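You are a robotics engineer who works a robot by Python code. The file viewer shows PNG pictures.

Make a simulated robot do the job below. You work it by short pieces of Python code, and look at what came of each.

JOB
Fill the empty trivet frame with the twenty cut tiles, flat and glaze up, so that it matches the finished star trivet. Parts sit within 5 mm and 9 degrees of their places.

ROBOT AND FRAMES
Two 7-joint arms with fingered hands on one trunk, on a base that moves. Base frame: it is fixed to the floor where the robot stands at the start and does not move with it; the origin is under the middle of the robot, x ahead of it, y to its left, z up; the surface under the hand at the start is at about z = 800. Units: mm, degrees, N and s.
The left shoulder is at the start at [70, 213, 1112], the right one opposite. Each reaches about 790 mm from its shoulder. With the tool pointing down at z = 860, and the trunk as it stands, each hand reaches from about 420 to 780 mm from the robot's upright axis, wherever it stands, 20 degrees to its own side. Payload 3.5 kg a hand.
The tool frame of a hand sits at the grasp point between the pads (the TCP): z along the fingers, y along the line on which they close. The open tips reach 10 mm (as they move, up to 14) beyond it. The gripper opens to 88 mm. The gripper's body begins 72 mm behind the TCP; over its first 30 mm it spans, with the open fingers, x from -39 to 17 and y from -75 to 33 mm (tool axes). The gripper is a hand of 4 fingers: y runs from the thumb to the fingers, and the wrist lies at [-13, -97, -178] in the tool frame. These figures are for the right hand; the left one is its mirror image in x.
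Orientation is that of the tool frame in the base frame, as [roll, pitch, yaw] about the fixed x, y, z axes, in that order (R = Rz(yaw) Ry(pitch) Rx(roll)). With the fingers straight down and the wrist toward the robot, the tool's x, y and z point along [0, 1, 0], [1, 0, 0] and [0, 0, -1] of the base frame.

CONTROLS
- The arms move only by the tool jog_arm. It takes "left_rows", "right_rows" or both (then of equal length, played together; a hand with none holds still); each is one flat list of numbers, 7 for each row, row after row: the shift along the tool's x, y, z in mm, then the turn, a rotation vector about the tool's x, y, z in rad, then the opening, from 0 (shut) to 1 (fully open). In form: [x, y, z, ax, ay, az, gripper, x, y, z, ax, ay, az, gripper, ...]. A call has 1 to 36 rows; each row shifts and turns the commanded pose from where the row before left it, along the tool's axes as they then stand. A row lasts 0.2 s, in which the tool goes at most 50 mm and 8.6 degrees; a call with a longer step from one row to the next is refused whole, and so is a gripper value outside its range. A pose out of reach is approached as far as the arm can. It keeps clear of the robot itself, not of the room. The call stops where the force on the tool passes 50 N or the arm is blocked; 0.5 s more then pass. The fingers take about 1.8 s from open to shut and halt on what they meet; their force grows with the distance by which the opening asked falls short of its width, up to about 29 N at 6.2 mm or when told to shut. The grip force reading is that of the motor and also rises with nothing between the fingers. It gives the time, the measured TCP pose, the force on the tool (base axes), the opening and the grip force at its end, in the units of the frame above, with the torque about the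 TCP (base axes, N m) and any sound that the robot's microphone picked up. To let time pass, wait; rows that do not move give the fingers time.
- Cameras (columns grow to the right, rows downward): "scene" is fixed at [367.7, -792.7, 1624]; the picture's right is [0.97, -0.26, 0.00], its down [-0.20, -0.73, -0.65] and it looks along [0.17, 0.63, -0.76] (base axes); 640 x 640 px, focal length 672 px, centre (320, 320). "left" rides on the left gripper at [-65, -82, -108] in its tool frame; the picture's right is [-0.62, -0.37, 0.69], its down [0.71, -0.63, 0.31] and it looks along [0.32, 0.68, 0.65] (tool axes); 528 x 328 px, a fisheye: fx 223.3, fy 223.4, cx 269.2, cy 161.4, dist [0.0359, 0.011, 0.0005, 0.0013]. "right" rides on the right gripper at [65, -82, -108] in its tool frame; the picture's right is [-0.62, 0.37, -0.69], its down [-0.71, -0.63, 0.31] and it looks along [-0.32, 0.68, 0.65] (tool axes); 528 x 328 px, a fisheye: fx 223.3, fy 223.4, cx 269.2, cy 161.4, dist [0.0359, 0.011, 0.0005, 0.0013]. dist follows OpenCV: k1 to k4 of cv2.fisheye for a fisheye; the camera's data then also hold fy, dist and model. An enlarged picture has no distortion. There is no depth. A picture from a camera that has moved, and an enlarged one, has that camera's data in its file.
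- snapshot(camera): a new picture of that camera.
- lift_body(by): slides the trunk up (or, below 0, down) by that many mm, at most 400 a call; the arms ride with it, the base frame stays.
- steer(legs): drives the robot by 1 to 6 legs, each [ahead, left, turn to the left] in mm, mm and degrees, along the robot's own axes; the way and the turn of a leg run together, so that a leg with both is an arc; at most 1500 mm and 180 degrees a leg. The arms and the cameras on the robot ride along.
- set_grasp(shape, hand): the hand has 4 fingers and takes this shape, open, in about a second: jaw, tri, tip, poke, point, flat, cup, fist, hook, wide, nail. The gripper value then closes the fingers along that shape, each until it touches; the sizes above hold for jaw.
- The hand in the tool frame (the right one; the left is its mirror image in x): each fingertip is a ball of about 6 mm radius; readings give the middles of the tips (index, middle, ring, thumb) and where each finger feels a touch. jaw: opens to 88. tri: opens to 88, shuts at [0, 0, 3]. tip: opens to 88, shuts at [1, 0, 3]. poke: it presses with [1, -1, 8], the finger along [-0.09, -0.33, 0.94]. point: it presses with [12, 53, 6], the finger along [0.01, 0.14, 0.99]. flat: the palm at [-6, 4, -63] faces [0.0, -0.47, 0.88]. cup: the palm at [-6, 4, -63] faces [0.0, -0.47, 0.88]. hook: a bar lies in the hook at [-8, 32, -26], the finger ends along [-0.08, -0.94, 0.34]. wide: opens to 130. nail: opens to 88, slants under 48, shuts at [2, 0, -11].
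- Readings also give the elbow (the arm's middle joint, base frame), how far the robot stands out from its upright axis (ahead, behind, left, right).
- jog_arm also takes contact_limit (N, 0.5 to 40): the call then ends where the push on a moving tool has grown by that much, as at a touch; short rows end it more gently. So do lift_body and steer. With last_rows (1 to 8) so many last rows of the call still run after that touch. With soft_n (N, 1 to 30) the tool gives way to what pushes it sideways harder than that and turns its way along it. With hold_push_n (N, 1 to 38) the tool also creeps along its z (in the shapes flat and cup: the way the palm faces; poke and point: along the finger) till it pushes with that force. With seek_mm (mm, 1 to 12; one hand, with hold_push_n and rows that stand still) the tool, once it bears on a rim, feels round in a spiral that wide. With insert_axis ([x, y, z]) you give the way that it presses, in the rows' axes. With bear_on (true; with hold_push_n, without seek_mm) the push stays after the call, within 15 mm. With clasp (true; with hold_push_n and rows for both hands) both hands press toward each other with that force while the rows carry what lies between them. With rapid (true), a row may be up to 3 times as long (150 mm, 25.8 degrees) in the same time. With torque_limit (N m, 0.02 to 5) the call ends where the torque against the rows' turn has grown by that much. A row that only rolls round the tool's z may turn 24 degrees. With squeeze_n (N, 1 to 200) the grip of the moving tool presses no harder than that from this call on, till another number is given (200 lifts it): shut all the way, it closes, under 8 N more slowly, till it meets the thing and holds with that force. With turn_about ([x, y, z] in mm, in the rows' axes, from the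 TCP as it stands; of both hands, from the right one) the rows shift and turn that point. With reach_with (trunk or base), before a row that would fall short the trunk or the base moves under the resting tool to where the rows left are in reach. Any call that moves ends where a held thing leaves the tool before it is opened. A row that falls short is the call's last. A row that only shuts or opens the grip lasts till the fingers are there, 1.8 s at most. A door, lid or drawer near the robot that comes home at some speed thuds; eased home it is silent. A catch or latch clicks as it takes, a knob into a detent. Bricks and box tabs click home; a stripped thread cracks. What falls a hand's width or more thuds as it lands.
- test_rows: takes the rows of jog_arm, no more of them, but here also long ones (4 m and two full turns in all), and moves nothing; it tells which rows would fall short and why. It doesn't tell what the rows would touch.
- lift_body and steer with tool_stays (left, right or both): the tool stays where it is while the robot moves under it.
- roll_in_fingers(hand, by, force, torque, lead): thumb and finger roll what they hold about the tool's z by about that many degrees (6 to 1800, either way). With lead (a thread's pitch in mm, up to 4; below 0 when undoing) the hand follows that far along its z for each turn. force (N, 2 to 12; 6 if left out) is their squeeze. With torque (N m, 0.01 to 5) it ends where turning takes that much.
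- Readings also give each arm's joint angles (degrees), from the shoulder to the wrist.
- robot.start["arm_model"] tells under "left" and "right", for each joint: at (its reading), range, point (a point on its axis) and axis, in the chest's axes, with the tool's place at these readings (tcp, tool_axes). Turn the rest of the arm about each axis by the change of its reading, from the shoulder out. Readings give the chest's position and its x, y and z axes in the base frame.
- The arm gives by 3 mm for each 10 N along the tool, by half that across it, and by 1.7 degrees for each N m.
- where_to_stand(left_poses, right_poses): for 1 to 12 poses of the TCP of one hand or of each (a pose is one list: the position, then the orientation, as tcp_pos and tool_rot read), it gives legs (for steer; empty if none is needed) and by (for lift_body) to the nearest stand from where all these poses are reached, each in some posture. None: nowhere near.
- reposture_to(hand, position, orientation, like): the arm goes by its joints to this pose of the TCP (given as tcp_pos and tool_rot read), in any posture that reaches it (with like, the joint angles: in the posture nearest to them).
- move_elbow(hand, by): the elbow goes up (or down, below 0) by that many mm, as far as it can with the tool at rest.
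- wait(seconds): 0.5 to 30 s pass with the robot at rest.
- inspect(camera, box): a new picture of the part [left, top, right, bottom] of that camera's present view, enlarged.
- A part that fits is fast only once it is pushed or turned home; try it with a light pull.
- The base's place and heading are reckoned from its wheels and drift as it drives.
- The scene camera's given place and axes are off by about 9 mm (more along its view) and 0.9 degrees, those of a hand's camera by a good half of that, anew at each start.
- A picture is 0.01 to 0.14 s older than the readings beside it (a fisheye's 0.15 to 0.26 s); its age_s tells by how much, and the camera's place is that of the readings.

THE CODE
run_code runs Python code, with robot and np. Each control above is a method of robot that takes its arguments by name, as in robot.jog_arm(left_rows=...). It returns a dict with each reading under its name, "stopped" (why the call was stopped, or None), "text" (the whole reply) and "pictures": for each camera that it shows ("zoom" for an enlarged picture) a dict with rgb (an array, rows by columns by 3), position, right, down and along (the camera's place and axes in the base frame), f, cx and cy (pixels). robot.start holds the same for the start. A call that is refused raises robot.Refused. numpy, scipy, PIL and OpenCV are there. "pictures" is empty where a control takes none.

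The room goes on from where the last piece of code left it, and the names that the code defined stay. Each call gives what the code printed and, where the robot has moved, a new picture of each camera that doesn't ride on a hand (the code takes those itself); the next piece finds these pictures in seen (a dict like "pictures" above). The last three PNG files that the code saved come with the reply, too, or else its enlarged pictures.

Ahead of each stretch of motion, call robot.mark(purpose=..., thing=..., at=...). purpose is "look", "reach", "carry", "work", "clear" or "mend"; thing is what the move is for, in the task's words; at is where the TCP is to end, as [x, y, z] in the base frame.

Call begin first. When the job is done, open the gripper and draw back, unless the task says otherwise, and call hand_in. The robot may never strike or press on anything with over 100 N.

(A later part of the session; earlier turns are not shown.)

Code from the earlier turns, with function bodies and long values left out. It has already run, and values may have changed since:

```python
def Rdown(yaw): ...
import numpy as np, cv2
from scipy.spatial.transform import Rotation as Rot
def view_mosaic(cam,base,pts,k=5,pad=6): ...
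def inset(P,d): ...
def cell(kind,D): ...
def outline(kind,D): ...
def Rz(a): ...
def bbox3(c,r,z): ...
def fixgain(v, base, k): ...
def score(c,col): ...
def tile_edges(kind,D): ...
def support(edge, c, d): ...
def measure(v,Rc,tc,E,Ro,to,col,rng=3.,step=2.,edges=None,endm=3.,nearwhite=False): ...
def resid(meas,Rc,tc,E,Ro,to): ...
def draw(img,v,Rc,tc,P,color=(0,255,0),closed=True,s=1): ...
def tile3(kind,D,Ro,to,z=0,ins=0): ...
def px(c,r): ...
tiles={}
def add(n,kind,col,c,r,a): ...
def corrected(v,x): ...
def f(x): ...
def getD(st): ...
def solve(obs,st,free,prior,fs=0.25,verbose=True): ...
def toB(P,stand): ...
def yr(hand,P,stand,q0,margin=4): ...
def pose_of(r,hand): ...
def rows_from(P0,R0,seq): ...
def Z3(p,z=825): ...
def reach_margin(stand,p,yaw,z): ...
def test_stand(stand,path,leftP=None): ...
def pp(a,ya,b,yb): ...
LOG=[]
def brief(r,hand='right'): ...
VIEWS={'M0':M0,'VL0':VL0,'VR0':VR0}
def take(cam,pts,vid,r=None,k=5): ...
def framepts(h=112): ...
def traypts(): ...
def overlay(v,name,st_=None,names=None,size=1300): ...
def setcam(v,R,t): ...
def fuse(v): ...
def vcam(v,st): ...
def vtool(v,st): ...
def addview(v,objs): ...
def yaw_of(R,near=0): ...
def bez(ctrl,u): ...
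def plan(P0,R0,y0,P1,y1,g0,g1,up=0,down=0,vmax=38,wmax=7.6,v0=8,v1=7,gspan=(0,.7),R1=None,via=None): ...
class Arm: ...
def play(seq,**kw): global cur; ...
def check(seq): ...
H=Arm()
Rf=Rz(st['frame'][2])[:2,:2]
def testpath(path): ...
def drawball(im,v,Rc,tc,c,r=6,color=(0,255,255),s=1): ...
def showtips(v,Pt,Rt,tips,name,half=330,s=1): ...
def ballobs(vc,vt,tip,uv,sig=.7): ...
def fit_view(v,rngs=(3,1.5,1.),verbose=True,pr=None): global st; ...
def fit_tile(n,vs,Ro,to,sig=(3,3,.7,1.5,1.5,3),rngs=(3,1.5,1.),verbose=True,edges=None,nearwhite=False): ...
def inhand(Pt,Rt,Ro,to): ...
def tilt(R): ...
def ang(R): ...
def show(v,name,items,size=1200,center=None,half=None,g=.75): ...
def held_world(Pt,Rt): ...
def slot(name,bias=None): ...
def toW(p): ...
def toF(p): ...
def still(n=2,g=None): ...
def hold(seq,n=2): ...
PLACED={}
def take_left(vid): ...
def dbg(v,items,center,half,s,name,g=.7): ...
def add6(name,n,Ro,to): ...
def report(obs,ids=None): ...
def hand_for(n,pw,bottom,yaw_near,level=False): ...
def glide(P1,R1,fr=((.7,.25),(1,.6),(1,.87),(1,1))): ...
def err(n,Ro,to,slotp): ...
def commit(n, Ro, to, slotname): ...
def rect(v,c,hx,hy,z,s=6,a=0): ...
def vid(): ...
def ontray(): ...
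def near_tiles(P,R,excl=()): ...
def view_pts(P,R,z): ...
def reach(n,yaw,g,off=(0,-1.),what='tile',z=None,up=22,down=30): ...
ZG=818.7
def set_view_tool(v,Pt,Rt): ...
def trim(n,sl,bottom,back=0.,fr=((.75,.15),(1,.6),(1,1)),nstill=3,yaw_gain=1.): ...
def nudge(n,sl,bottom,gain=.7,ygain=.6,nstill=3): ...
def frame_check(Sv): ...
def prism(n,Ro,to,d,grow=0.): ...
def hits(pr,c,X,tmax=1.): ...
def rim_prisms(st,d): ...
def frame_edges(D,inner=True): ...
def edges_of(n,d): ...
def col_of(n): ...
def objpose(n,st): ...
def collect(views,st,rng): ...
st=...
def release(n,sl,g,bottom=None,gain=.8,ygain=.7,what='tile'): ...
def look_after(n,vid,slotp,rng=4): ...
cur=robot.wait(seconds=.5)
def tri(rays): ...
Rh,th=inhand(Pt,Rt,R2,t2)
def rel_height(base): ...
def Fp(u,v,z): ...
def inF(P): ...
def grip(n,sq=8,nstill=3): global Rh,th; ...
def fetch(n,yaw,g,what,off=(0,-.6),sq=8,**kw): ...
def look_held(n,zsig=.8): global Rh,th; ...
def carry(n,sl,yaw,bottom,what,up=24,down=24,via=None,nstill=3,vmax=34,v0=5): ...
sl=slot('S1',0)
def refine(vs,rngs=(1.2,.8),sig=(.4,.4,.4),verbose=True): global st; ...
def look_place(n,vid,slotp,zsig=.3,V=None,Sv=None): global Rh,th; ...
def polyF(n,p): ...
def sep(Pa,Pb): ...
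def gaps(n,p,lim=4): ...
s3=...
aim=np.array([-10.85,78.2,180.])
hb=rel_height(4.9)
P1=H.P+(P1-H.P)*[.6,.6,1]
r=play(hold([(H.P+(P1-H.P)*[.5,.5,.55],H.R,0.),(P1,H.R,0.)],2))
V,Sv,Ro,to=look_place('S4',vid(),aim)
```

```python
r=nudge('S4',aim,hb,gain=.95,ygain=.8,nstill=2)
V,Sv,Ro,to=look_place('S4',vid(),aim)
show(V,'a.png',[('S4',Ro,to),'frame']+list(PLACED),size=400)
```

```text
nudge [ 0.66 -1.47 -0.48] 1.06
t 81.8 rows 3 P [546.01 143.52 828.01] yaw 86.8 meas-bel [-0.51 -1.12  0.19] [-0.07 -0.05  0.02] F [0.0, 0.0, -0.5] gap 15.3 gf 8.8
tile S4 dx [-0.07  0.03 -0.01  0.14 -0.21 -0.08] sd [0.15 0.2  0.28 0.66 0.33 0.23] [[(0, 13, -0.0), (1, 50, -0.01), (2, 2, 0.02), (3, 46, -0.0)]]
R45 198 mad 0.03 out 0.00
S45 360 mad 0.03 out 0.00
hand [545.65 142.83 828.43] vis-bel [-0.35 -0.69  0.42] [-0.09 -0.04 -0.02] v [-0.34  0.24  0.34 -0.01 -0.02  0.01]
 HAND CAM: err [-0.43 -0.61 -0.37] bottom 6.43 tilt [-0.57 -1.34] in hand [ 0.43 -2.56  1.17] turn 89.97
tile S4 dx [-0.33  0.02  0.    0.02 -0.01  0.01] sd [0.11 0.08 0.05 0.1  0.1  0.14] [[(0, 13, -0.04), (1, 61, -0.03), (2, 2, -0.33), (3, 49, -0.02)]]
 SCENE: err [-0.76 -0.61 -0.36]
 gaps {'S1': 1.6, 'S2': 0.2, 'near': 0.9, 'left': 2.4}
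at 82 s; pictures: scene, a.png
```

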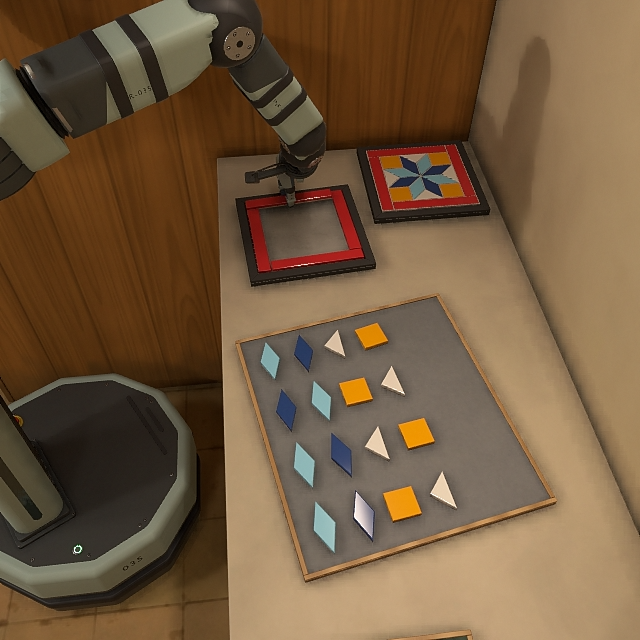

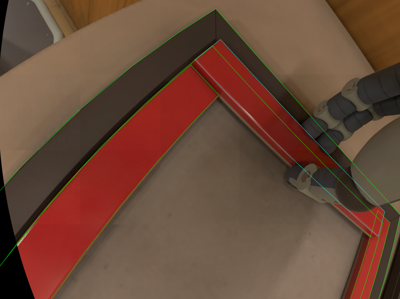

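```python
def look_after(n,vid,slotp,rng=3.5,start=None):
    V=take('right',np.vstack([framepts(),bbox3(H.P,30,H.P[2])]),'R'+vid); addview(V,['frame','model']+[m for m in PLACED if m!=n])
    pw=toW(slotp if start is None else start); Ro,to=Rz(pw[2]),np.r_[pw[:2],st['floor'][0]+8]; V['held']=[(n,Ro,to)]
    Pt,Rt=fit_view(V,rngs=(2.5,1.2,.8),verbose=False); print('hand vis-bel',Pt-H.P)
    Sv=take('scene',np.vstack([framepts(),framepts(90)+[0,0,14]]),'S'+vid); Sv['objs']=['frame']+[m for m in PLACED if m!=n]; Sv['held']=V['held']
    d=getD(st); occ=[(prism(m,*objpose(m,st),d),1.) for m in PLACED if m!=n]+[(p,1.) for p in rim_prisms(st,d)]
    R2,t2=fit_tile(n,[V,Sv],Ro,to,sig=(2,2,1.5,5,5,4),rngs=(rng,2,1),occ=occ)
    print(' FREE fit: err',err(n,R2,t2,slotp),'bottom %.2f'%(t2[2]-8-st['floor'][0]),'tilt',tilt(R2))
    R3,t3=fit_tile(n,[V,Sv],Rz(ang(R2)),np.r_[t2[:2],st['floor'][0]+8],sig=(2,2,.05,.05,.05,3),rngs=(1.5,.8),occ=occ)
    print(' FLAT fit: err',err(n,R3,t3,slotp),'gaps',gaps(n,toF(np.r_[t3[:2],ang(R3)])))
    H.P,H.R=Pt,Rt; H.y=yaw_of(Rt,H.y); H.free=(R2,t2)
    return V,Sv,R3,t3
release('S4',sl,.36,None,what='red border strip')
V,Sv,Ro,to=look_after('S4',vid(),sl)
show(V,'a.png',[('S4',Ro,to)],size=900); show(Sv,'b.png',[],size=900)
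```

```text
t 83.4 rows 2 P [545.65 142.83 828.43] yaw 86.8 meas-bel [-0.75  0.07 -1.73] [ 0.02 -0.01  0.04] F [-0.9, 0.6, -1.0] gap 30.9 gf 0.1
touch None []
hand vis-bel [ 0.26  0.23 -0.69]
tile S4 dx [-0.22 -1.79  0.1   0.6   0.09  0.2 ] sd [0.1  0.14 0.15 0.33 0.19 0.18] [[(0, 13, -0.01), (1, 42, -0.01), (3, 24, -0.01)], [(1, 55, 0.0), (2, 13, -0.01), (3, 59, 0.01)]]
 FREE fit: err [-0.12 -1.8   0.2 ] bottom 0.10 tilt [0.6  0.09]
tile S4 dx [-0.02  0.1   0.01  0.01  0.   -0.12] sd [0.08 0.06 0.05 0.05 0.05 0.07] [[(0, 13, -0.01), (1, 42, -0.07), (3, 24, -0.02)], [(1, 55, -0.04), (2, 13, -0.01), (3, 58, -0.07)]]
 FLAT fit: err [-0.15 -1.69  0.07] gaps {'S1': 1.5, 'S2': -0.4, 'near': 1.1, 'left': 2.8}
at 83 s; pictures: scene, a.png, b.png
```

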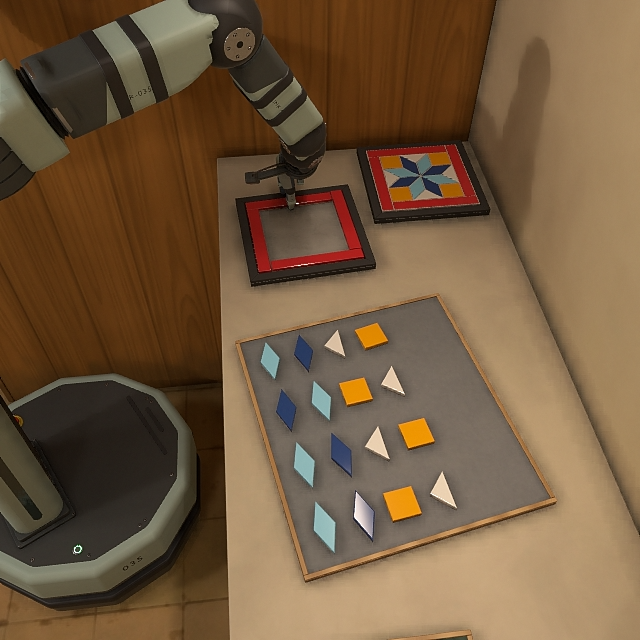

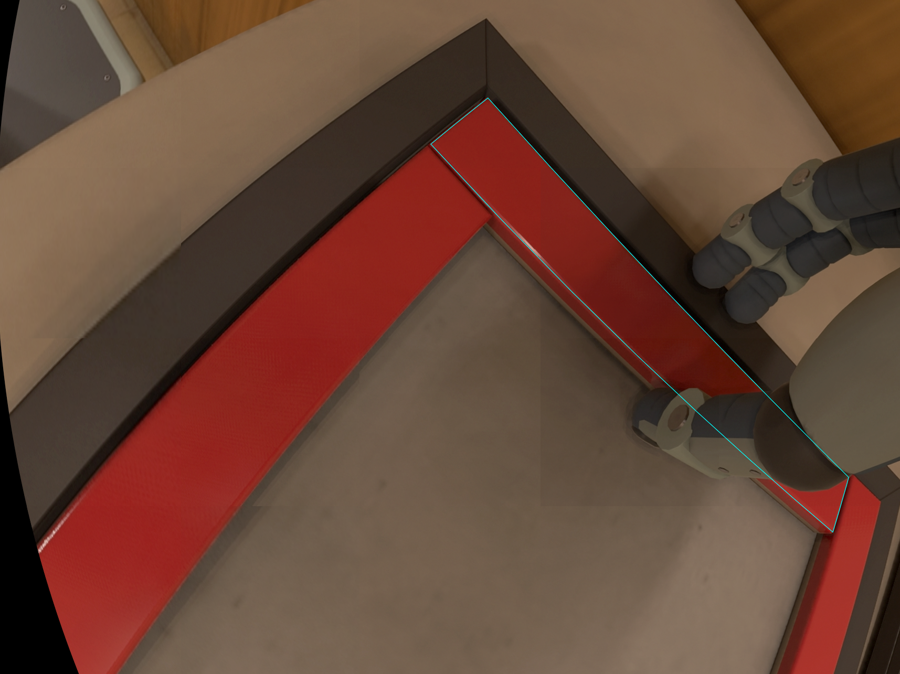

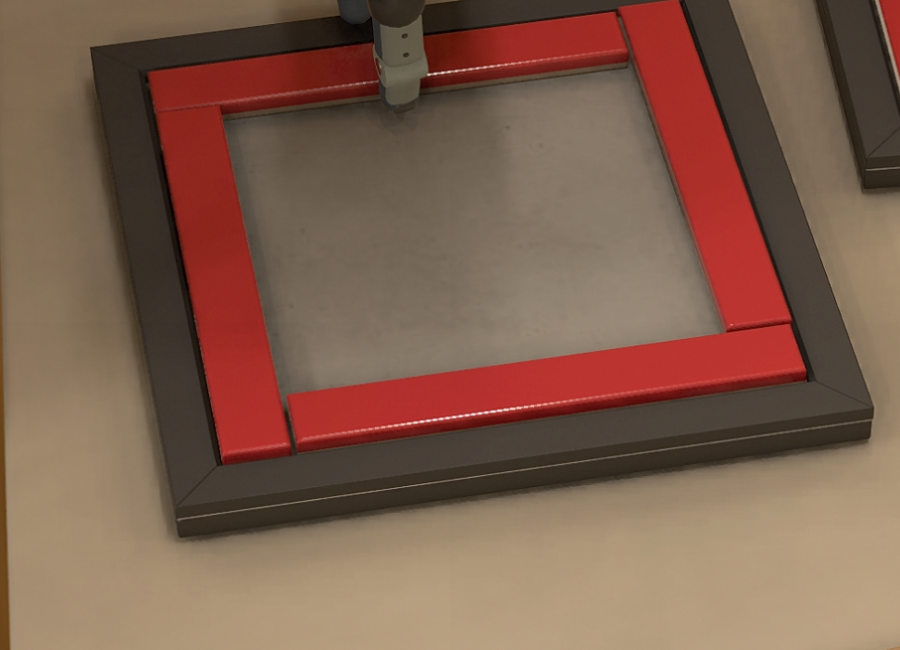

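```python
commit('S4',Ro,to,'S1')
u0,v0=inF(H.P); z0=H.P[2]; zl=st['floor'][0]+11.2; R=H.R.copy(); print(u0,v0,z0,zl)
uc=toF(st['S4'])[0]
robot.mark(purpose='work',thing='red border strip, against the rim',at=[float(a) for a in Fp(uc,94,zl)])
r=play([(Fp(uc,v,z),R,g) for v,z,g in((v0+2,z0+.6,.47),(v0+5,z0+.6,.55),(87,z0-1,.55),(88.5,zl,.55))])
r=play([(Fp(uc,v,zl),R,.55) for v in(90.5,92,93.2,94.2,94.2,94.2)],contact_limit=2.5); print(r.get('right_touch'),r['right_fingertips'])
V,Sv,Ro,to=look_after('S4',vid(),sl); print(inF(H.P)); frame_check(Sv)
show(Sv,'b.png',[],size=900)
```

```text
-10.595324892108032 80.39821826763723 827.7385309580338 824.0397223192022
t 84.6 rows 4 P [545.77 151.18 824.04] yaw 86.7 meas-bel [-0.27  0.22 -2.04] [ 0.06 -0.01  0.08] F [0.6, 0.0, 0.7] gap 46.7 gf 0.1
t 86.1 rows 6 P [546.06 156.87 824.04] yaw 86.7 meas-bel [-0.76 -1.87 -0.24] [ 0.06 -0.01  0.08] F [-1.1, -0.1, -1.1] gap 47.0 gf 0.1
None [[6.6, 29.8, 4.6], [-6.9, 30.0, 3.3], [-21.0, -5.2, -46.3], [-0.3, -31.2, 3.5]]
hand vis-bel [-1.23 -1.98 -0.01]
tile S4 dx [-0.31 -1.45  0.24  0.44  0.09  0.21] sd [0.09 0.12 0.13 0.33 0.17 0.15] [[(0, 13, 0.02), (1, 43, -0.02), (3, 23, -0.02)], [(1, 55, 0.01), (2, 12, 0.02), (3, 62, 0.01)]]
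 FREE fit: err [-0.24 -1.47  0.21] bottom 0.24 tilt [0.44 0.09]
tile S4 dx [-0.01  0.21  0.03  0.01  0.   -0.11] sd [0.08 0.06 0.05 0.05 0.05 0.07] [[(0, 13, 0.02), (1, 43, -0.1), (3, 24, -0.01)], [(1, 55, -0.0), (2, 12, -0.01), (3, 62, -0.09)]]
 FLAT fit: err [-0.26 -1.26  0.11] gaps {'S1': 1.6, 'S2': 0.0, 'near': 1.0, 'left': 2.4}
[-12.28  92.16]
frame shift [ 0.33 -0.1  -0.01] [0.09 0.12 0.08]
at 86 s; pictures: scene, b.png
```

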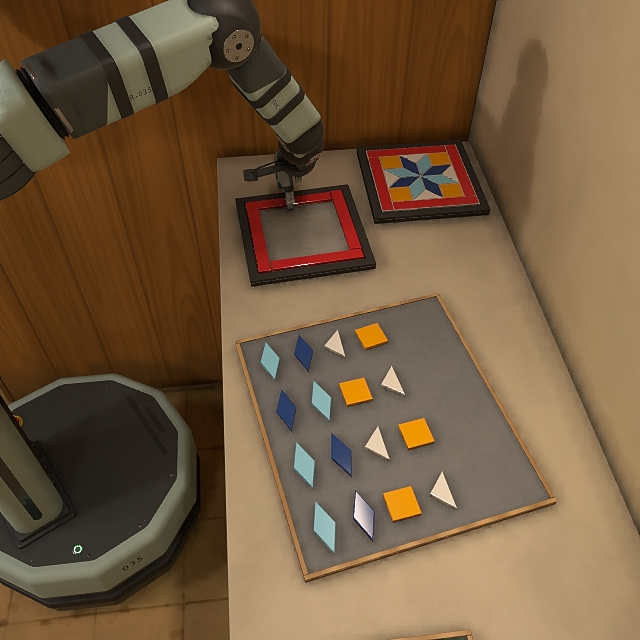

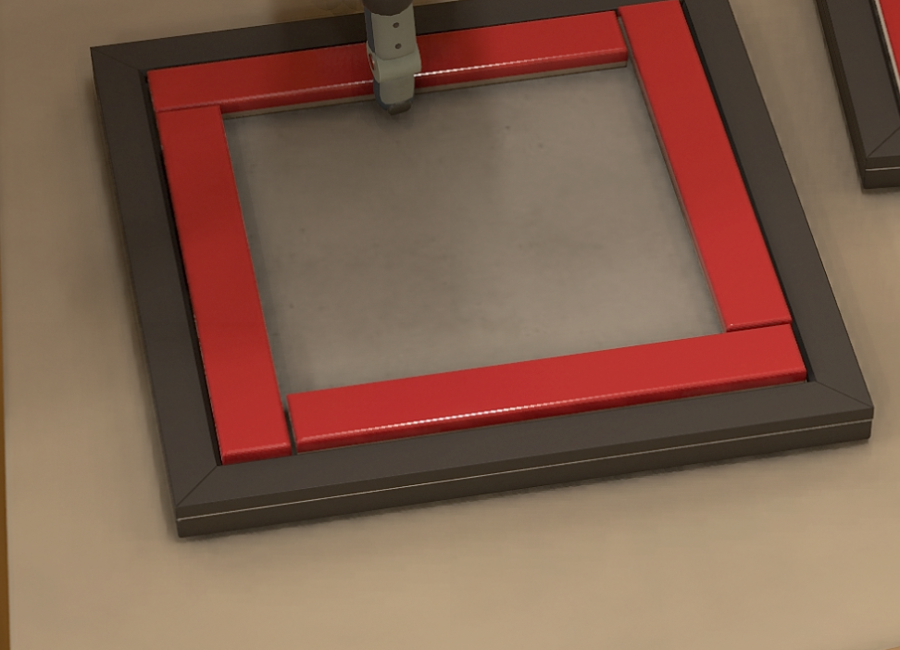

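```python
P0=H.P.copy(); dv=np.r_[Rf@[0,1],0]
r=play([(P0+dv*a,H.R,.55) for a in(1,2.1,2.1,2.1)],contact_limit=2.5); print(r.get('right_touch'))
V,Sv,Ro,to=look_after('S4',vid(),sl); print(inF(H.P)); frame_check(Sv)
show(Sv,'b.png',[],size=600)
```

```text
t 87.0 rows 4 P [544.94 156.99 824.03] yaw 86.7 meas-bel [-1.14  1.11 -0.03] [-0.02 -0.01  0.07] F [0.6, -0.7, -0.6] gap 46.9 gf 0.0
[None, None, None, [-0.5, -24.6, 2.9]]
hand vis-bel [ 0.48 -0.18  0.12]
tile S4 dx [-0.12  0.27  0.53  0.4   0.34  0.53] sd [0.1  0.12 0.13 0.32 0.16 0.15] [[(0, 13, 0.06), (1, 43, 0.01), (3, 34, 0.02)], [(1, 55, 0.01), (2, 11, 0.07), (3, 62, -0.0)]]
 FREE fit: err [-0.14  0.26  0.53] bottom 0.53 tilt [0.4  0.34]
tile S4 dx [-0.05  0.45  0.04  0.01  0.01 -0.31] sd [0.08 0.06 0.05 0.05 0.05 0.07] [[(0, 13, -0.01), (1, 43, -0.19), (3, 34, 0.09)], [(1, 55, 0.03), (2, 11, -0.02), (3, 62, -0.15)]]
 FLAT fit: err [-0.21  0.71  0.22] gaps {'S1': 1.6, 'S2': 1.8, 'near': 1.0, 'left': 0.2}
[-11.79  94.11]
frame shift [ 0.37 -0.16 -0.06] [0.09 0.13 0.08]
at 87 s; pictures: scene, b.png
```

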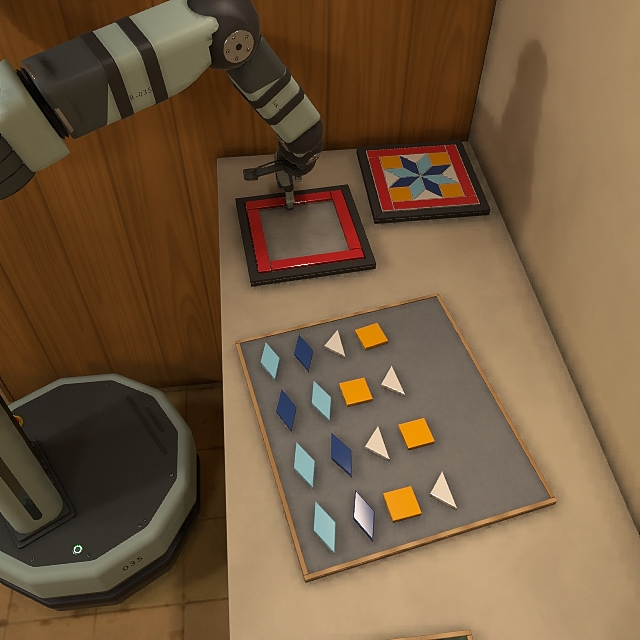

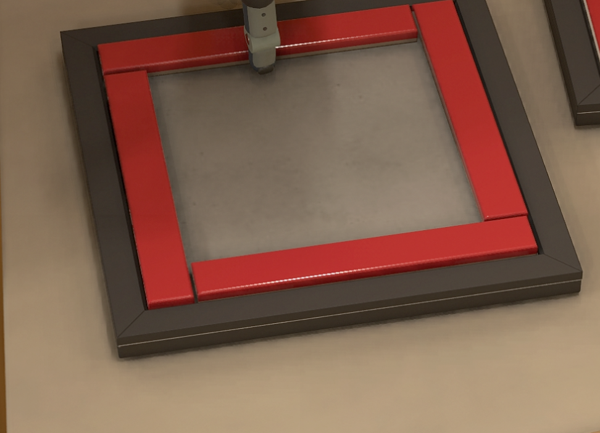

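```python
st['S4']=np.r_[to[:2],ang(Ro)]; Vlast=V
def tp(*legs):
    path=[]
    for p,y in legs: path+=[(Z3(p,850),y),(Z3(p,820),y),(Z3(p,850),y)]
    return testpath(path)
def SW(name,b=0): return toW(slot(name,b))
for n in('Q1','Q2','Q3','Q4'):
    for y,y2 in((91,87),(-89,-3),(1,-3)): print(n,y,tp((st[n],y),(SW('Q0'),y2))[:120])
for n in('T1','T2','T3','T4'):
    for y in(180,-180): print(n,y,tp((st[n],y))[:160])
for s_,y in(('T0',177),('T0',-183),('T1',-93),('T1',267),('T3',87),('T2',-3)): print(s_,y,tp((st['T1'],0),(SW(s_),y))[:160])
```

```text
Q1 91 every row is in reach
Q1 -89 every row is in reach
Q1 1 every row is in reach
Q2 91 every row is in reach
Q2 -89 every row is in reach
Q2 1 every row is in reach
Q3 91 right hand would fall short: row 1, 2, 3 (row 1: the arm is stretched; short by 19.0 mm and 0.0 degrees; another posture
Q3 -89 every row is in reach
Q3 1 every row is in reach
Q4 91 right hand would fall short: row 1, 2, 3 (row 1: the arm is stretched; short by 47.0 mm and 0.0 degrees; another posture
Q4 -89 every row is in reach
Q4 1 every row is in reach
T1 180 every row is in reach
T1 -180 every row is in reach
T2 180 right hand would fall short: row 1, 2, 3 (row 1: joint 7 at its end (1 is at the shoulder); short by 10.0 mm and 2.0 degrees; another posture of the arm reaches
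T2 -180 right hand would fall short: row 4 (row 4: the arm is stretched; short by 20.0 mm and 0.0 degrees; another posture of the arm reaches the last pose; with reach_
T3 180 right hand would fall short: row 2 (row 2: joint 7 at its end (1 is at the shoulder); short by 5.0 mm and 0.0 degrees; another posture of the arm reaches the la
T3 -180 every row is in reach
T4 180 right hand would fall short: row 1, 2, 3 (row 1: joint 7 at its end (1 is at the shoulder); short by 173.0 mm and 26.0 degrees; no clear posture reaches the las
T4 -180 right hand would fall short: row 3, 4, 5 (row 3: the arm is stretched; short by 72.0 mm and 31.0 degrees; no clear posture reaches the last pose from here; it d
T0 177 right hand would fall short: row 5, 6, 7 (row 5: the arm is stretched; short by 22.0 mm and 14.0 degrees; the last pose is in reach with the trunk moved by -100
T0 -183 right hand would fall short: row 5, 6, 7 (row 5: joint 7 at its end (1 is at the shoulder); short by 40.0 mm and 27.0 degrees; the last pose is in reach with th
T1 -93 right hand would fall short: row 4, 5, 6 (row 4: joint 2 at its end (1 is at the shoulder); short by 23.0 mm and 7.0 degrees; another posture of the arm reaches
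T1 267 every row is in reach
T3 87 every row is in reach
T2 -3 every row is in reach
at 87 s; pictures: scene
```

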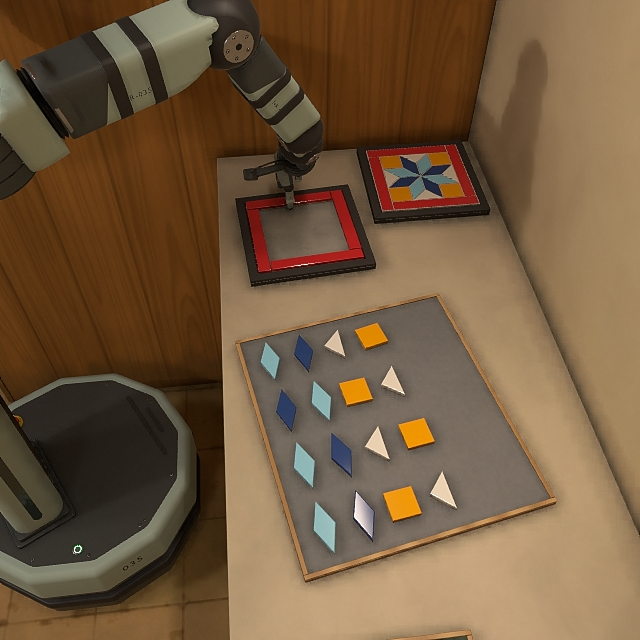

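```python
def reach(n,yaw,g,off=(0,-.6),what='tile',z=None,up=22,down=26,pre=(),via=None):
    """off: where the tile's middle is to sit in the tool's x,y"""
    R=Rdown(yaw); G=np.r_[st[n][:2],ZG+.5 if z is None else z]-R@np.r_[off,0]
    robot.mark(purpose='reach',thing=what,at=[float(a) for a in G])
    seq=list(pre); P0=seq[-1][0] if seq else H.P
    seq+=plan(P0,H.R,H.y,G+[0,0,14],yaw,H.g,g,up=up,down=down,v0=7,v1=7,gspan=(.2,.7),via=via)
    seq+=[(G+[0,0,dz],R,g) for dz in(8.5,4,1.2,0,0)]
    c=check(seq)
    if 'every row' not in c: print(c); return None
    r=play(seq); print('touch',r.get('right_touch'))
    V=take('right',view_pts(H.P,H.R,816),'R'+vid()); addview(V,near_tiles(H.P,H.R))
    Pt,Rt=fit_view(V,rngs=(3,1.5,.8)); print('vis-bel',Pt-H.P,Rot.from_matrix(Rt@H.R.T).as_rotvec(degrees=True))
    H.P,H.R=Pt,Rt; H.y=yaw_of(Rt,H.y)
    print('tile in tool',inhand(Pt,Rt,*objpose(n,st))[1],'z',Pt[2])
    H.goal=(G,R,yaw)
    return V
def fetch(n,yaw,g,what,off=(0,-.6),sq=8,**kw):
    V=reach(n,yaw,g,off=off,what=what,**kw)
    if V is None: return False
    e=inhand(H.P,H.R,*objpose(n,st))[1]
    if cur['stopped'] or np.abs(e[:2]-off).max()>3.2 or abs(H.P[2]-ZG-.5)>2: print('CHECK the pick'); show(V,'a.png',V['objs'],size=1000); return False
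    V,Ro,to=grip(n,sq); H.thz=th[2]; H.pickV=(V,Ro,to); show(V,'b.png',[(n,Ro,to)]+V['objs'],size=800)
    return cur['right_gripper_force']>sq*.6 and not cur['stopped'] and th[2]<2.3
ZP=817.2
ok=fetch('Q1',st['Q1'][2]+90,.56,'yellow square',sq=6,pre=[(H.P-dv*1.5+[0,0,3],H.R,H.g)],up=26); print(ok)
Lv=take_left('L'+vid()); Sv=take('scene',framepts(),'S'+vid()); Sv['objs']=['frame']+list(PLACED)
show(Lv,'a.png',['frame']+list(PLACED),size=900)
```

```text
t 92.0 rows 20 P [ 600.42 -194.14  819.2 ] yaw 98.2 meas-bel [ 0.48 -0.36 -1.  ] [ 0.28  0.14 -0.01] F [0.6, 0.3, 1.5] gap 49.8 gf 0.1
touch [None, [-10.5, 30.8, 9.1], None, [3.1, -36.0, 9.6]]
R49 246 mad 0.06 out 0.00
view R49 [ 0.73  0.66 -0.01 -0.06  0.11 -0.04] sd [0.07 0.09 0.12 0.1  0.1  0.05] {'D1': 39, 'L2': 21, 'T1': 44, 'Q2': 70, 'Q1': 63, 'T2': 9}
vis-bel [ 1.58  0.59 -1.02] [ 0.19  0.21 -0.07]
tile in tool [ 1.64 -0.96  1.38] z 818.180727809226
t 93.3 rows 4 P [ 600.42 -194.14  817.2 ] yaw 98.2 meas-bel [-0.42  1.94  0.2 ] [ 0.24 -0.27  0.19] F [-0.3, 1.2, 3.1] gap 34.9 gf 5.5
tips [[7.6, 20.6, 3.7], [-7.0, 22.8, 3.4], [-21.0, -5.2, -46.3], [-0.6, -27.6, 2.9]] touch [[9.6, 21.6, 9.3], None, None, [0.1, -22.7, 3.1]] Fmean [0.11, 0.6, 3.28]
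vis-bel [0.36 0.72 1.4 ] points 179
tile Q1 dx [ 0.16 -0.78  0.03  0.25 -0.11 -0.9 ] sd [0.1  0.18 0.19 0.38 0.42 0.35] [[(0, 15, -0.01), (1, 25, -0.0), (2, 25, -0.01), (3, 11, -0.01)]]
moved [ 0.16 -0.78] -0.90 tilt [ 0.25 -0.11]
IN HAND [ 0.42 -2.06  1.76] turn 269.12
True
L51 394 mad 0.14 out 0.22
view L51 [-2.14 -3.09 -2.96  0.31 -0.32  0.1 ] sd [0.98 1.06 0.58 0.17 0.16 0.04] {'frame': 118, 'S1': 80, 'S3': 10, 'S2': 106, 'S4': 80}
at 93 s; pictures: scene, b.png, a.png
```

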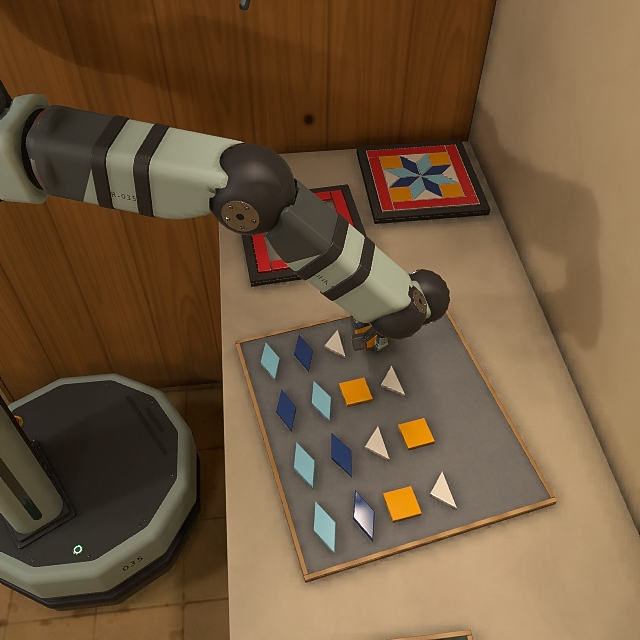

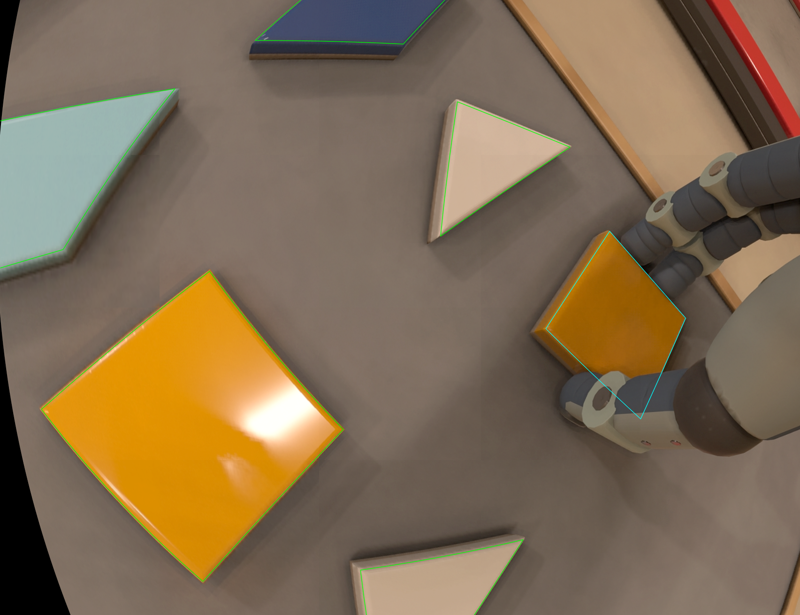

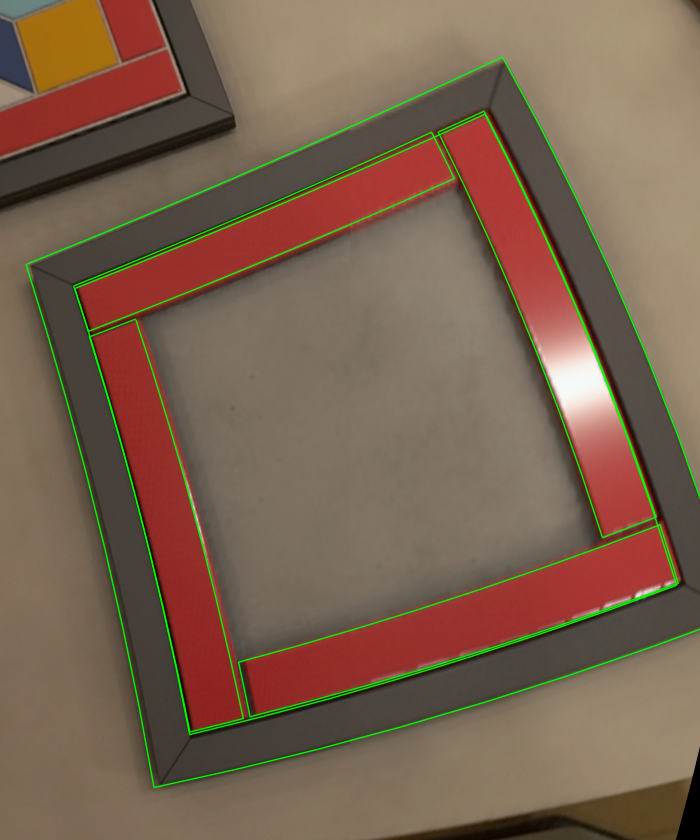

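```python
def lift(n,what,at):
    robot.mark(purpose='carry',thing=what,at=[float(a) for a in at])
    P0=H.P.copy(); r=play([(P0+[0,0,dz],H.R,0.) for dz in(1.2,2,3.5,7,9,9)]); print(r['right_fingertips'],r.get('right_touch'))
    V,Ro,to=look_held(n); H.P,H.R=vtool(V,st); H.y=yaw_of(H.R,H.y); H.thz=th[2]; H.liftV=(V,Ro,to)
    return not r['stopped']
print(lift('Q1','yellow square',np.r_[SW('Q0')[:2],832]))
V,Ro,to=H.liftV; show(V,'b.png',[('Q1',Ro,to)],size=800)
st['v_'+Lv['id']]=st['v_VL1'].copy(); Lv['objs']=['frame','model']+list(PLACED)
fit_view(Lv,rngs=(5,4,3,2,1.2),pr=np.array([2,2,2,.2,.2,.2])); report(Lv['obs'])
show(Lv,'a.png',['frame']+list(PLACED),size=900)
```

```text
t 94.6 rows 6 P [ 600.42 -194.14  826.2 ] yaw 98.2 meas-bel [-0.32  0.44 -2.4 ] [ 0.14 -0.28  0.09] F [-0.4, 0.4, -0.8] gap 32.0 gf 6.8
[[7.1, 21.5, 4.4], [-6.8, 21.0, 2.6], [-21.6, -5.5, -54.0], [0.4, -26.4, 2.7]] [[7.2, 17.1, 4.0], [-7.6, 17.0, 3.4], None, [0.2, -22.4, 3.0]]
vis-bel [-0.13  0.73 -2.71]
tile Q1 dx [-0.1  -0.46  0.09 -0.7   0.47  0.32] sd [0.21 0.43 0.53 0.57 0.54 0.36] [[(0, 14, -0.01), (1, 25, -0.03), (2, 25, -0.01), (3, 10, -0.0)]]
IN HAND [ 0.59 -2.5   1.67] turn 269.44 tilt [-0.57  0.37] clear 5.0
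True
L51 417 mad 0.16 out 0.25
view L51 [-1.92 -2.44 -3.23  0.2  -0.28  0.12] sd [0.78 0.84 0.47 0.13 0.13 0.04] {'frame': 120, 'model': 6, 'S1': 80, 'S3': 12, 'S2': 119, 'S4': 80}
L51 frame [(4, 'f', 65, 0.84), (7, 'f', 55, -0.07)]
L51 model [(6, 'n', 6, -0.8)]
L51 S1 [(0, 'f', 10, -0.26), (3, 'f', 70, -0.07)]
L51 S3 [(0, 'f', 10, -0.8), (2, 'n', 2, 1.2)]
L51 S2 [(1, 'f', 60, -0.14), (3, 'f', 59, -0.52)]
L51 S4 [(0, 'f', 10, -0.01), (3, 'f', 70, -0.05)]
at 95 s; pictures: scene, b.png, a.png
```

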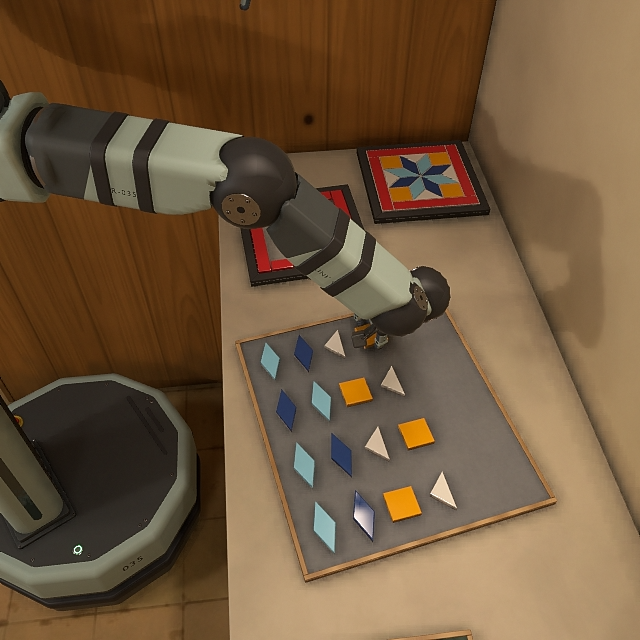

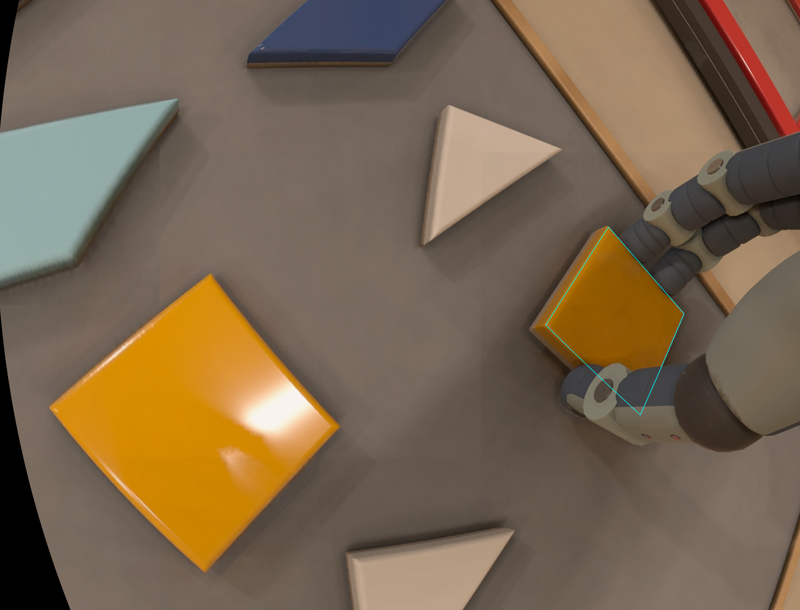

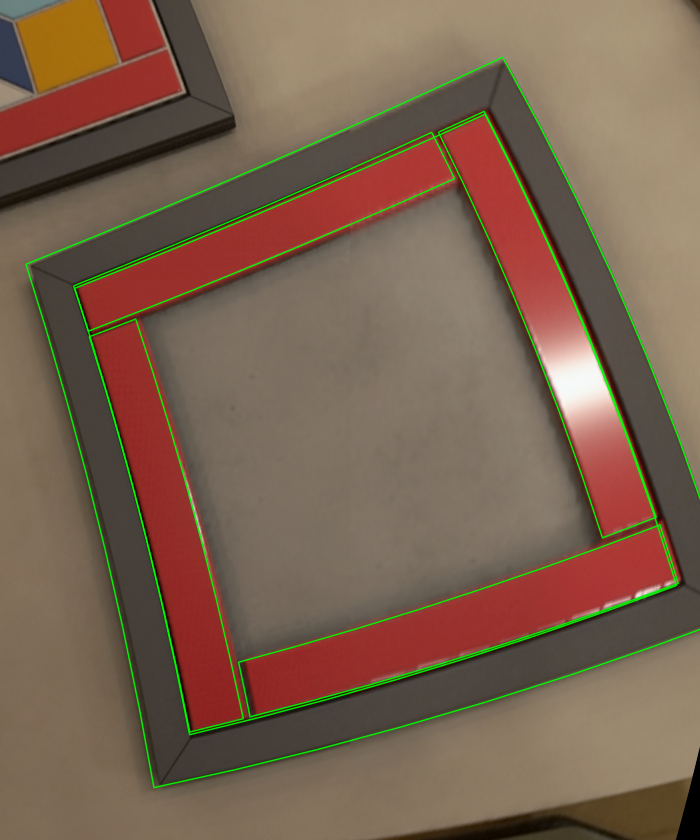

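```python
def aim_gap(n,name,gap):
    """slot moved outward till its gaps to the strips are as given"""
    p=slot(name,0); strips=[m for m in PLACED if tiles[m]['kind']=='S']
    dirs=[np.array([np.sign(p[0]),0]),np.array([0,np.sign(p[1])])] if name[0]=='Q' else [p[:2]/np.linalg.norm(p[:2])]
    for dd in dirs:
        m=max(strips,key=lambda m:toF(st[m])[:2]@dd); p[:2]+=dd*(sep(polyF(n,p),polyF(m,toF(st[m])))-gap)
    return p
aim=aim_gap('Q1','Q0',1.0); sl=slot('Q0',0); print(aim,sl,rel_height(8))
r=carry('Q1',aim,87,rel_height(8)+1.2,'yellow square')
if r and not r['stopped']:
    V,Sv,Ro,to=look_place('Q1',vid(),aim); frame_check(Sv)
    show(V,'a.png',[('Q1',Ro,to),'frame']+list(PLACED),size=1000)
```

```text
[48.77 49.33  0.  ] [48.26 48.26  0.  ] 8.629104651916652
t 98.3 rows 18 P [604.31 111.5  832.34] yaw 87.7 meas-bel [-2.81  1.4   2.16] [ 0.3  -0.01  0.14] F [0.4, -0.7, -0.7] gap 32.0 gf 5.8
touch [[7.2, 17.0, 3.9], [-7.6, 17.0, 2.4], None, [0.2, -22.1, 3.5]] q [102.0, 11.8, 2.2, 69.1, -33.6, -19.4, -61.6] elbow [448.2, -79.9, 1234.1]
tile Q1 dx [ 0.12 -0.08  0.   -0.02  0.35  0.01] sd [0.16 0.24 0.29 0.53 1.03 0.49] [[(1, 20, -0.04), (2, 24, 0.0), (3, 11, -0.01)]]
R54 411 mad 0.06 out 0.01
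S54 472 mad 0.04 out 0.00
hand [601.25 112.36 834.5 ] vis-bel [-3.06  0.86  2.16] [0.24 0.01 0.23] v [ 0.05 -0.48  0.39 -0.05  0.02  0.04]
 HAND CAM: err [-2.96  0.63  0.24] bottom 11.98 tilt [-0.32  1.03] in hand [ 0.46 -2.58  1.67] turn 269.45
tile Q1 dx [0.02 0.18 0.   0.   0.   0.11] sd [0.09 0.14 0.05 0.1  0.1  0.42] [[(0, 23, 0.0), (1, 10, -0.02), (3, 15, -0.0)]]
 SCENE: err [-2.96  0.81  0.35]
 gaps {'S4': 0.5}
frame shift [ 0.75 -0.23 -0.2 ] [0.07 0.11 0.06]
at 98 s; pictures: scene, a.png
```

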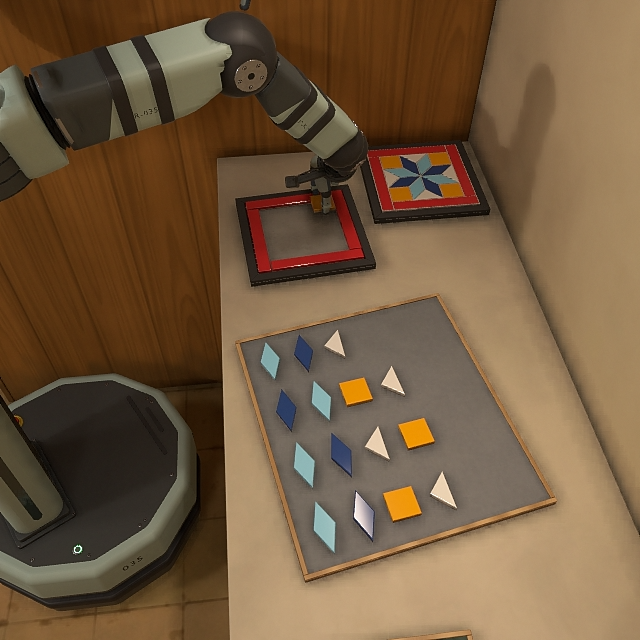

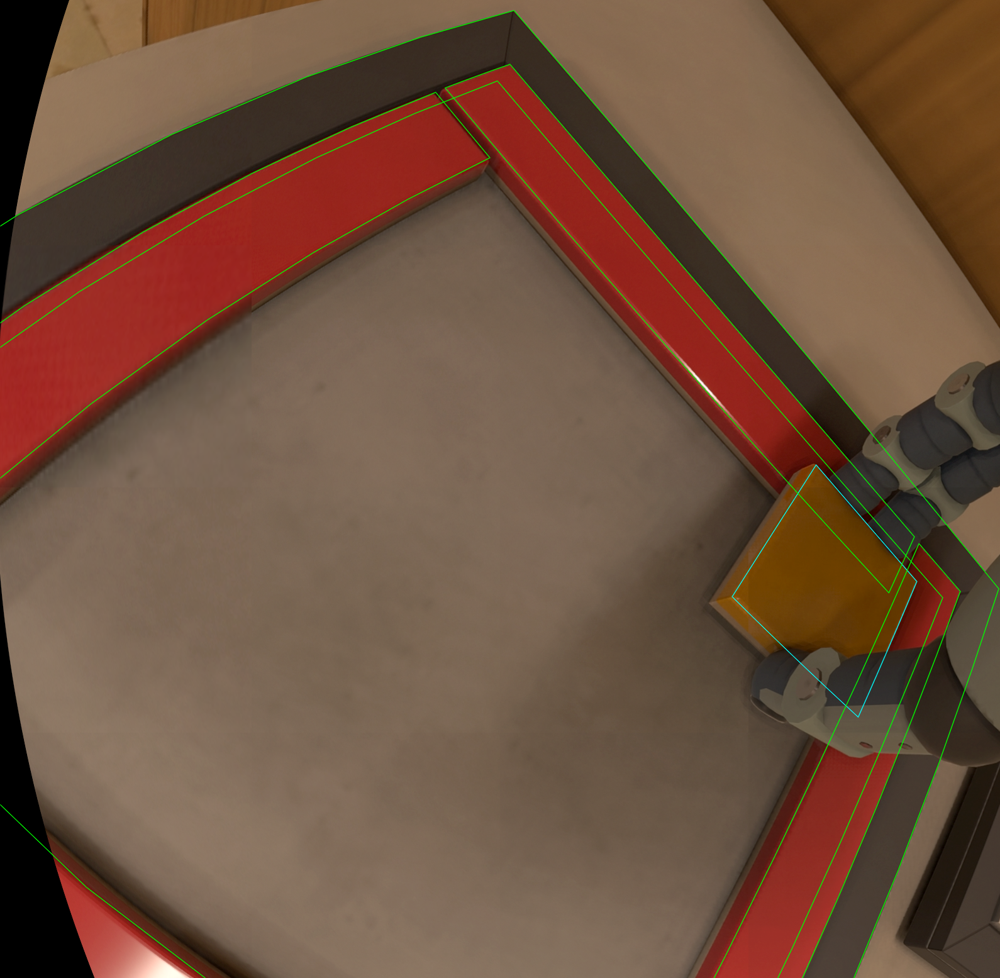

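```python
def frame_check(Sv):
    v=dict(Sv); v['objs']=['frame']+list(PLACED); ob=[o for o in collect([v],st,1.5) if o[1]=='frame']
    s2_,sd_=solve(ob,st,['frame'],{'frame':(st['frame'],np.array([1,1,1.]))},verbose=False)
    print('frame shift',s2_['frame']-st['frame'],sd_['frame']); return s2_['frame']
frame_check(Sv)
r=trim('Q1',aim,rel_height(8)+.3,back=.2,fr=((.6,.4),(1,1)),nstill=2)
V,Sv,Ro,to=look_place('Q1',vid(),aim)
show(V,'a.png',[('Q1',Ro,to),'frame']+list(PLACED),size=400)
```

```text
frame shift [-0.04  0.01  0.04] [0.07 0.1  0.06]
trim [ 2.33 -0.61 -3.06] -0.23
t 99.2 rows 4 P [604.19 111.58 831.44] yaw 87.7 meas-bel [ 0.31 -0.08 -0.44] [-0.3   0.01  0.15] F [-0.1, 0.1, -1.0] gap 32.0 gf 6.5
tile Q1 dx [-0.02  0.01  0.   -0.    0.03  0.01] sd [0.16 0.23 0.29 0.52 0.99 0.48] [[(1, 22, -0.04), (2, 25, 0.0), (3, 10, 0.0)]]
R55 420 mad 0.06 out 0.01
S55 476 mad 0.04 out 0.00
hand [604.13 111.42 831.71] vis-bel [-0.06 -0.15  0.27] [-0.26  0.12  0.22] v [ 0.4   0.5   0.15 -0.02  0.1   0.01]
 HAND CAM: err [-0.07 -0.16  0.22] bottom 9.21 tilt [-0.82  1.17] in hand [ 0.49 -2.57  1.67] turn 269.44
tile Q1 dx [-0.04 -0.65 -0.   -0.01 -0.    0.36] sd [1.   0.16 0.05 0.1  0.1  0.64] [[(1, 10, 0.01), (3, 14, 0.01)]]
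 SCENE: err [-0.08 -0.81  0.58]
 gaps {'S1': 1.2, 'S4': 1.4}
at 99 s; pictures: scene, a.png
```

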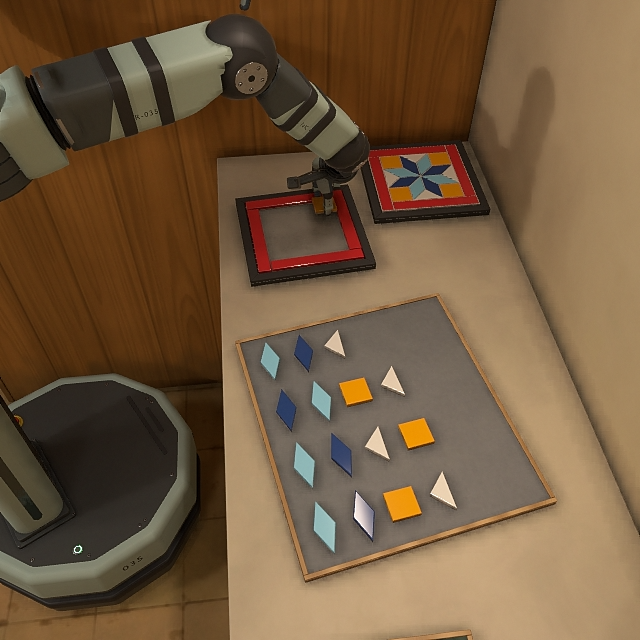

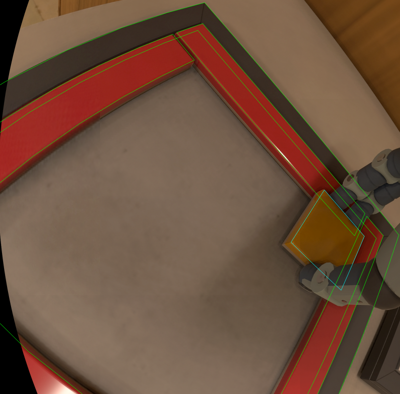

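```python
release('Q1',sl,.54,None,what='yellow square')
V,Sv,Ro,to=look_after('Q1',vid(),sl,start=aim)
show(V,'a.png',[('Q1',Ro,to)],size=900); show(Sv,'b.png',[],size=700)
```

```text
t 100.7 rows 2 P [604.13 111.42 831.71] yaw 87.9 meas-bel [ 0.07  0.28 -0.71] [-0.04 -0.11 -0.07] F [-0.3, 0.8, -0.6] gap 48.6 gf 0.2
touch None []
hand vis-bel [ 0.24 -0.26 -0.01]
tile Q1 dx [-1.08 -0.87  0.11  0.14 -0.35  1.87] sd [0.14 0.22 0.26 0.29 0.42 0.32] [[(0, 19, 0.0), (1, 25, -0.01), (2, 25, -0.07), (3, 14, -0.02)], [(0, 19, -0.49), (1, 2, -0.1), (3, 16, 0.03)]]
 FREE fit: err [-0.52  0.15  1.87] bottom 0.11 tilt [ 0.14 -0.34]
tile Q1 dx [ 0.1   0.08  0.01  0.01 -0.01  0.14] sd [0.08 0.08 0.05 0.05 0.05 0.3 ] [[(0, 18, -0.07), (1, 25, -0.04), (2, 25, -0.12), (3, 14, -0.06)], [(0, 19, -0.49), (3, 16, -0.0)]]
 FLAT fit: err [-0.43  0.24  2.01] gaps {'S1': 1.5, 'S4': 1.4}
at 101 s; pictures: scene, a.png, b.png
```

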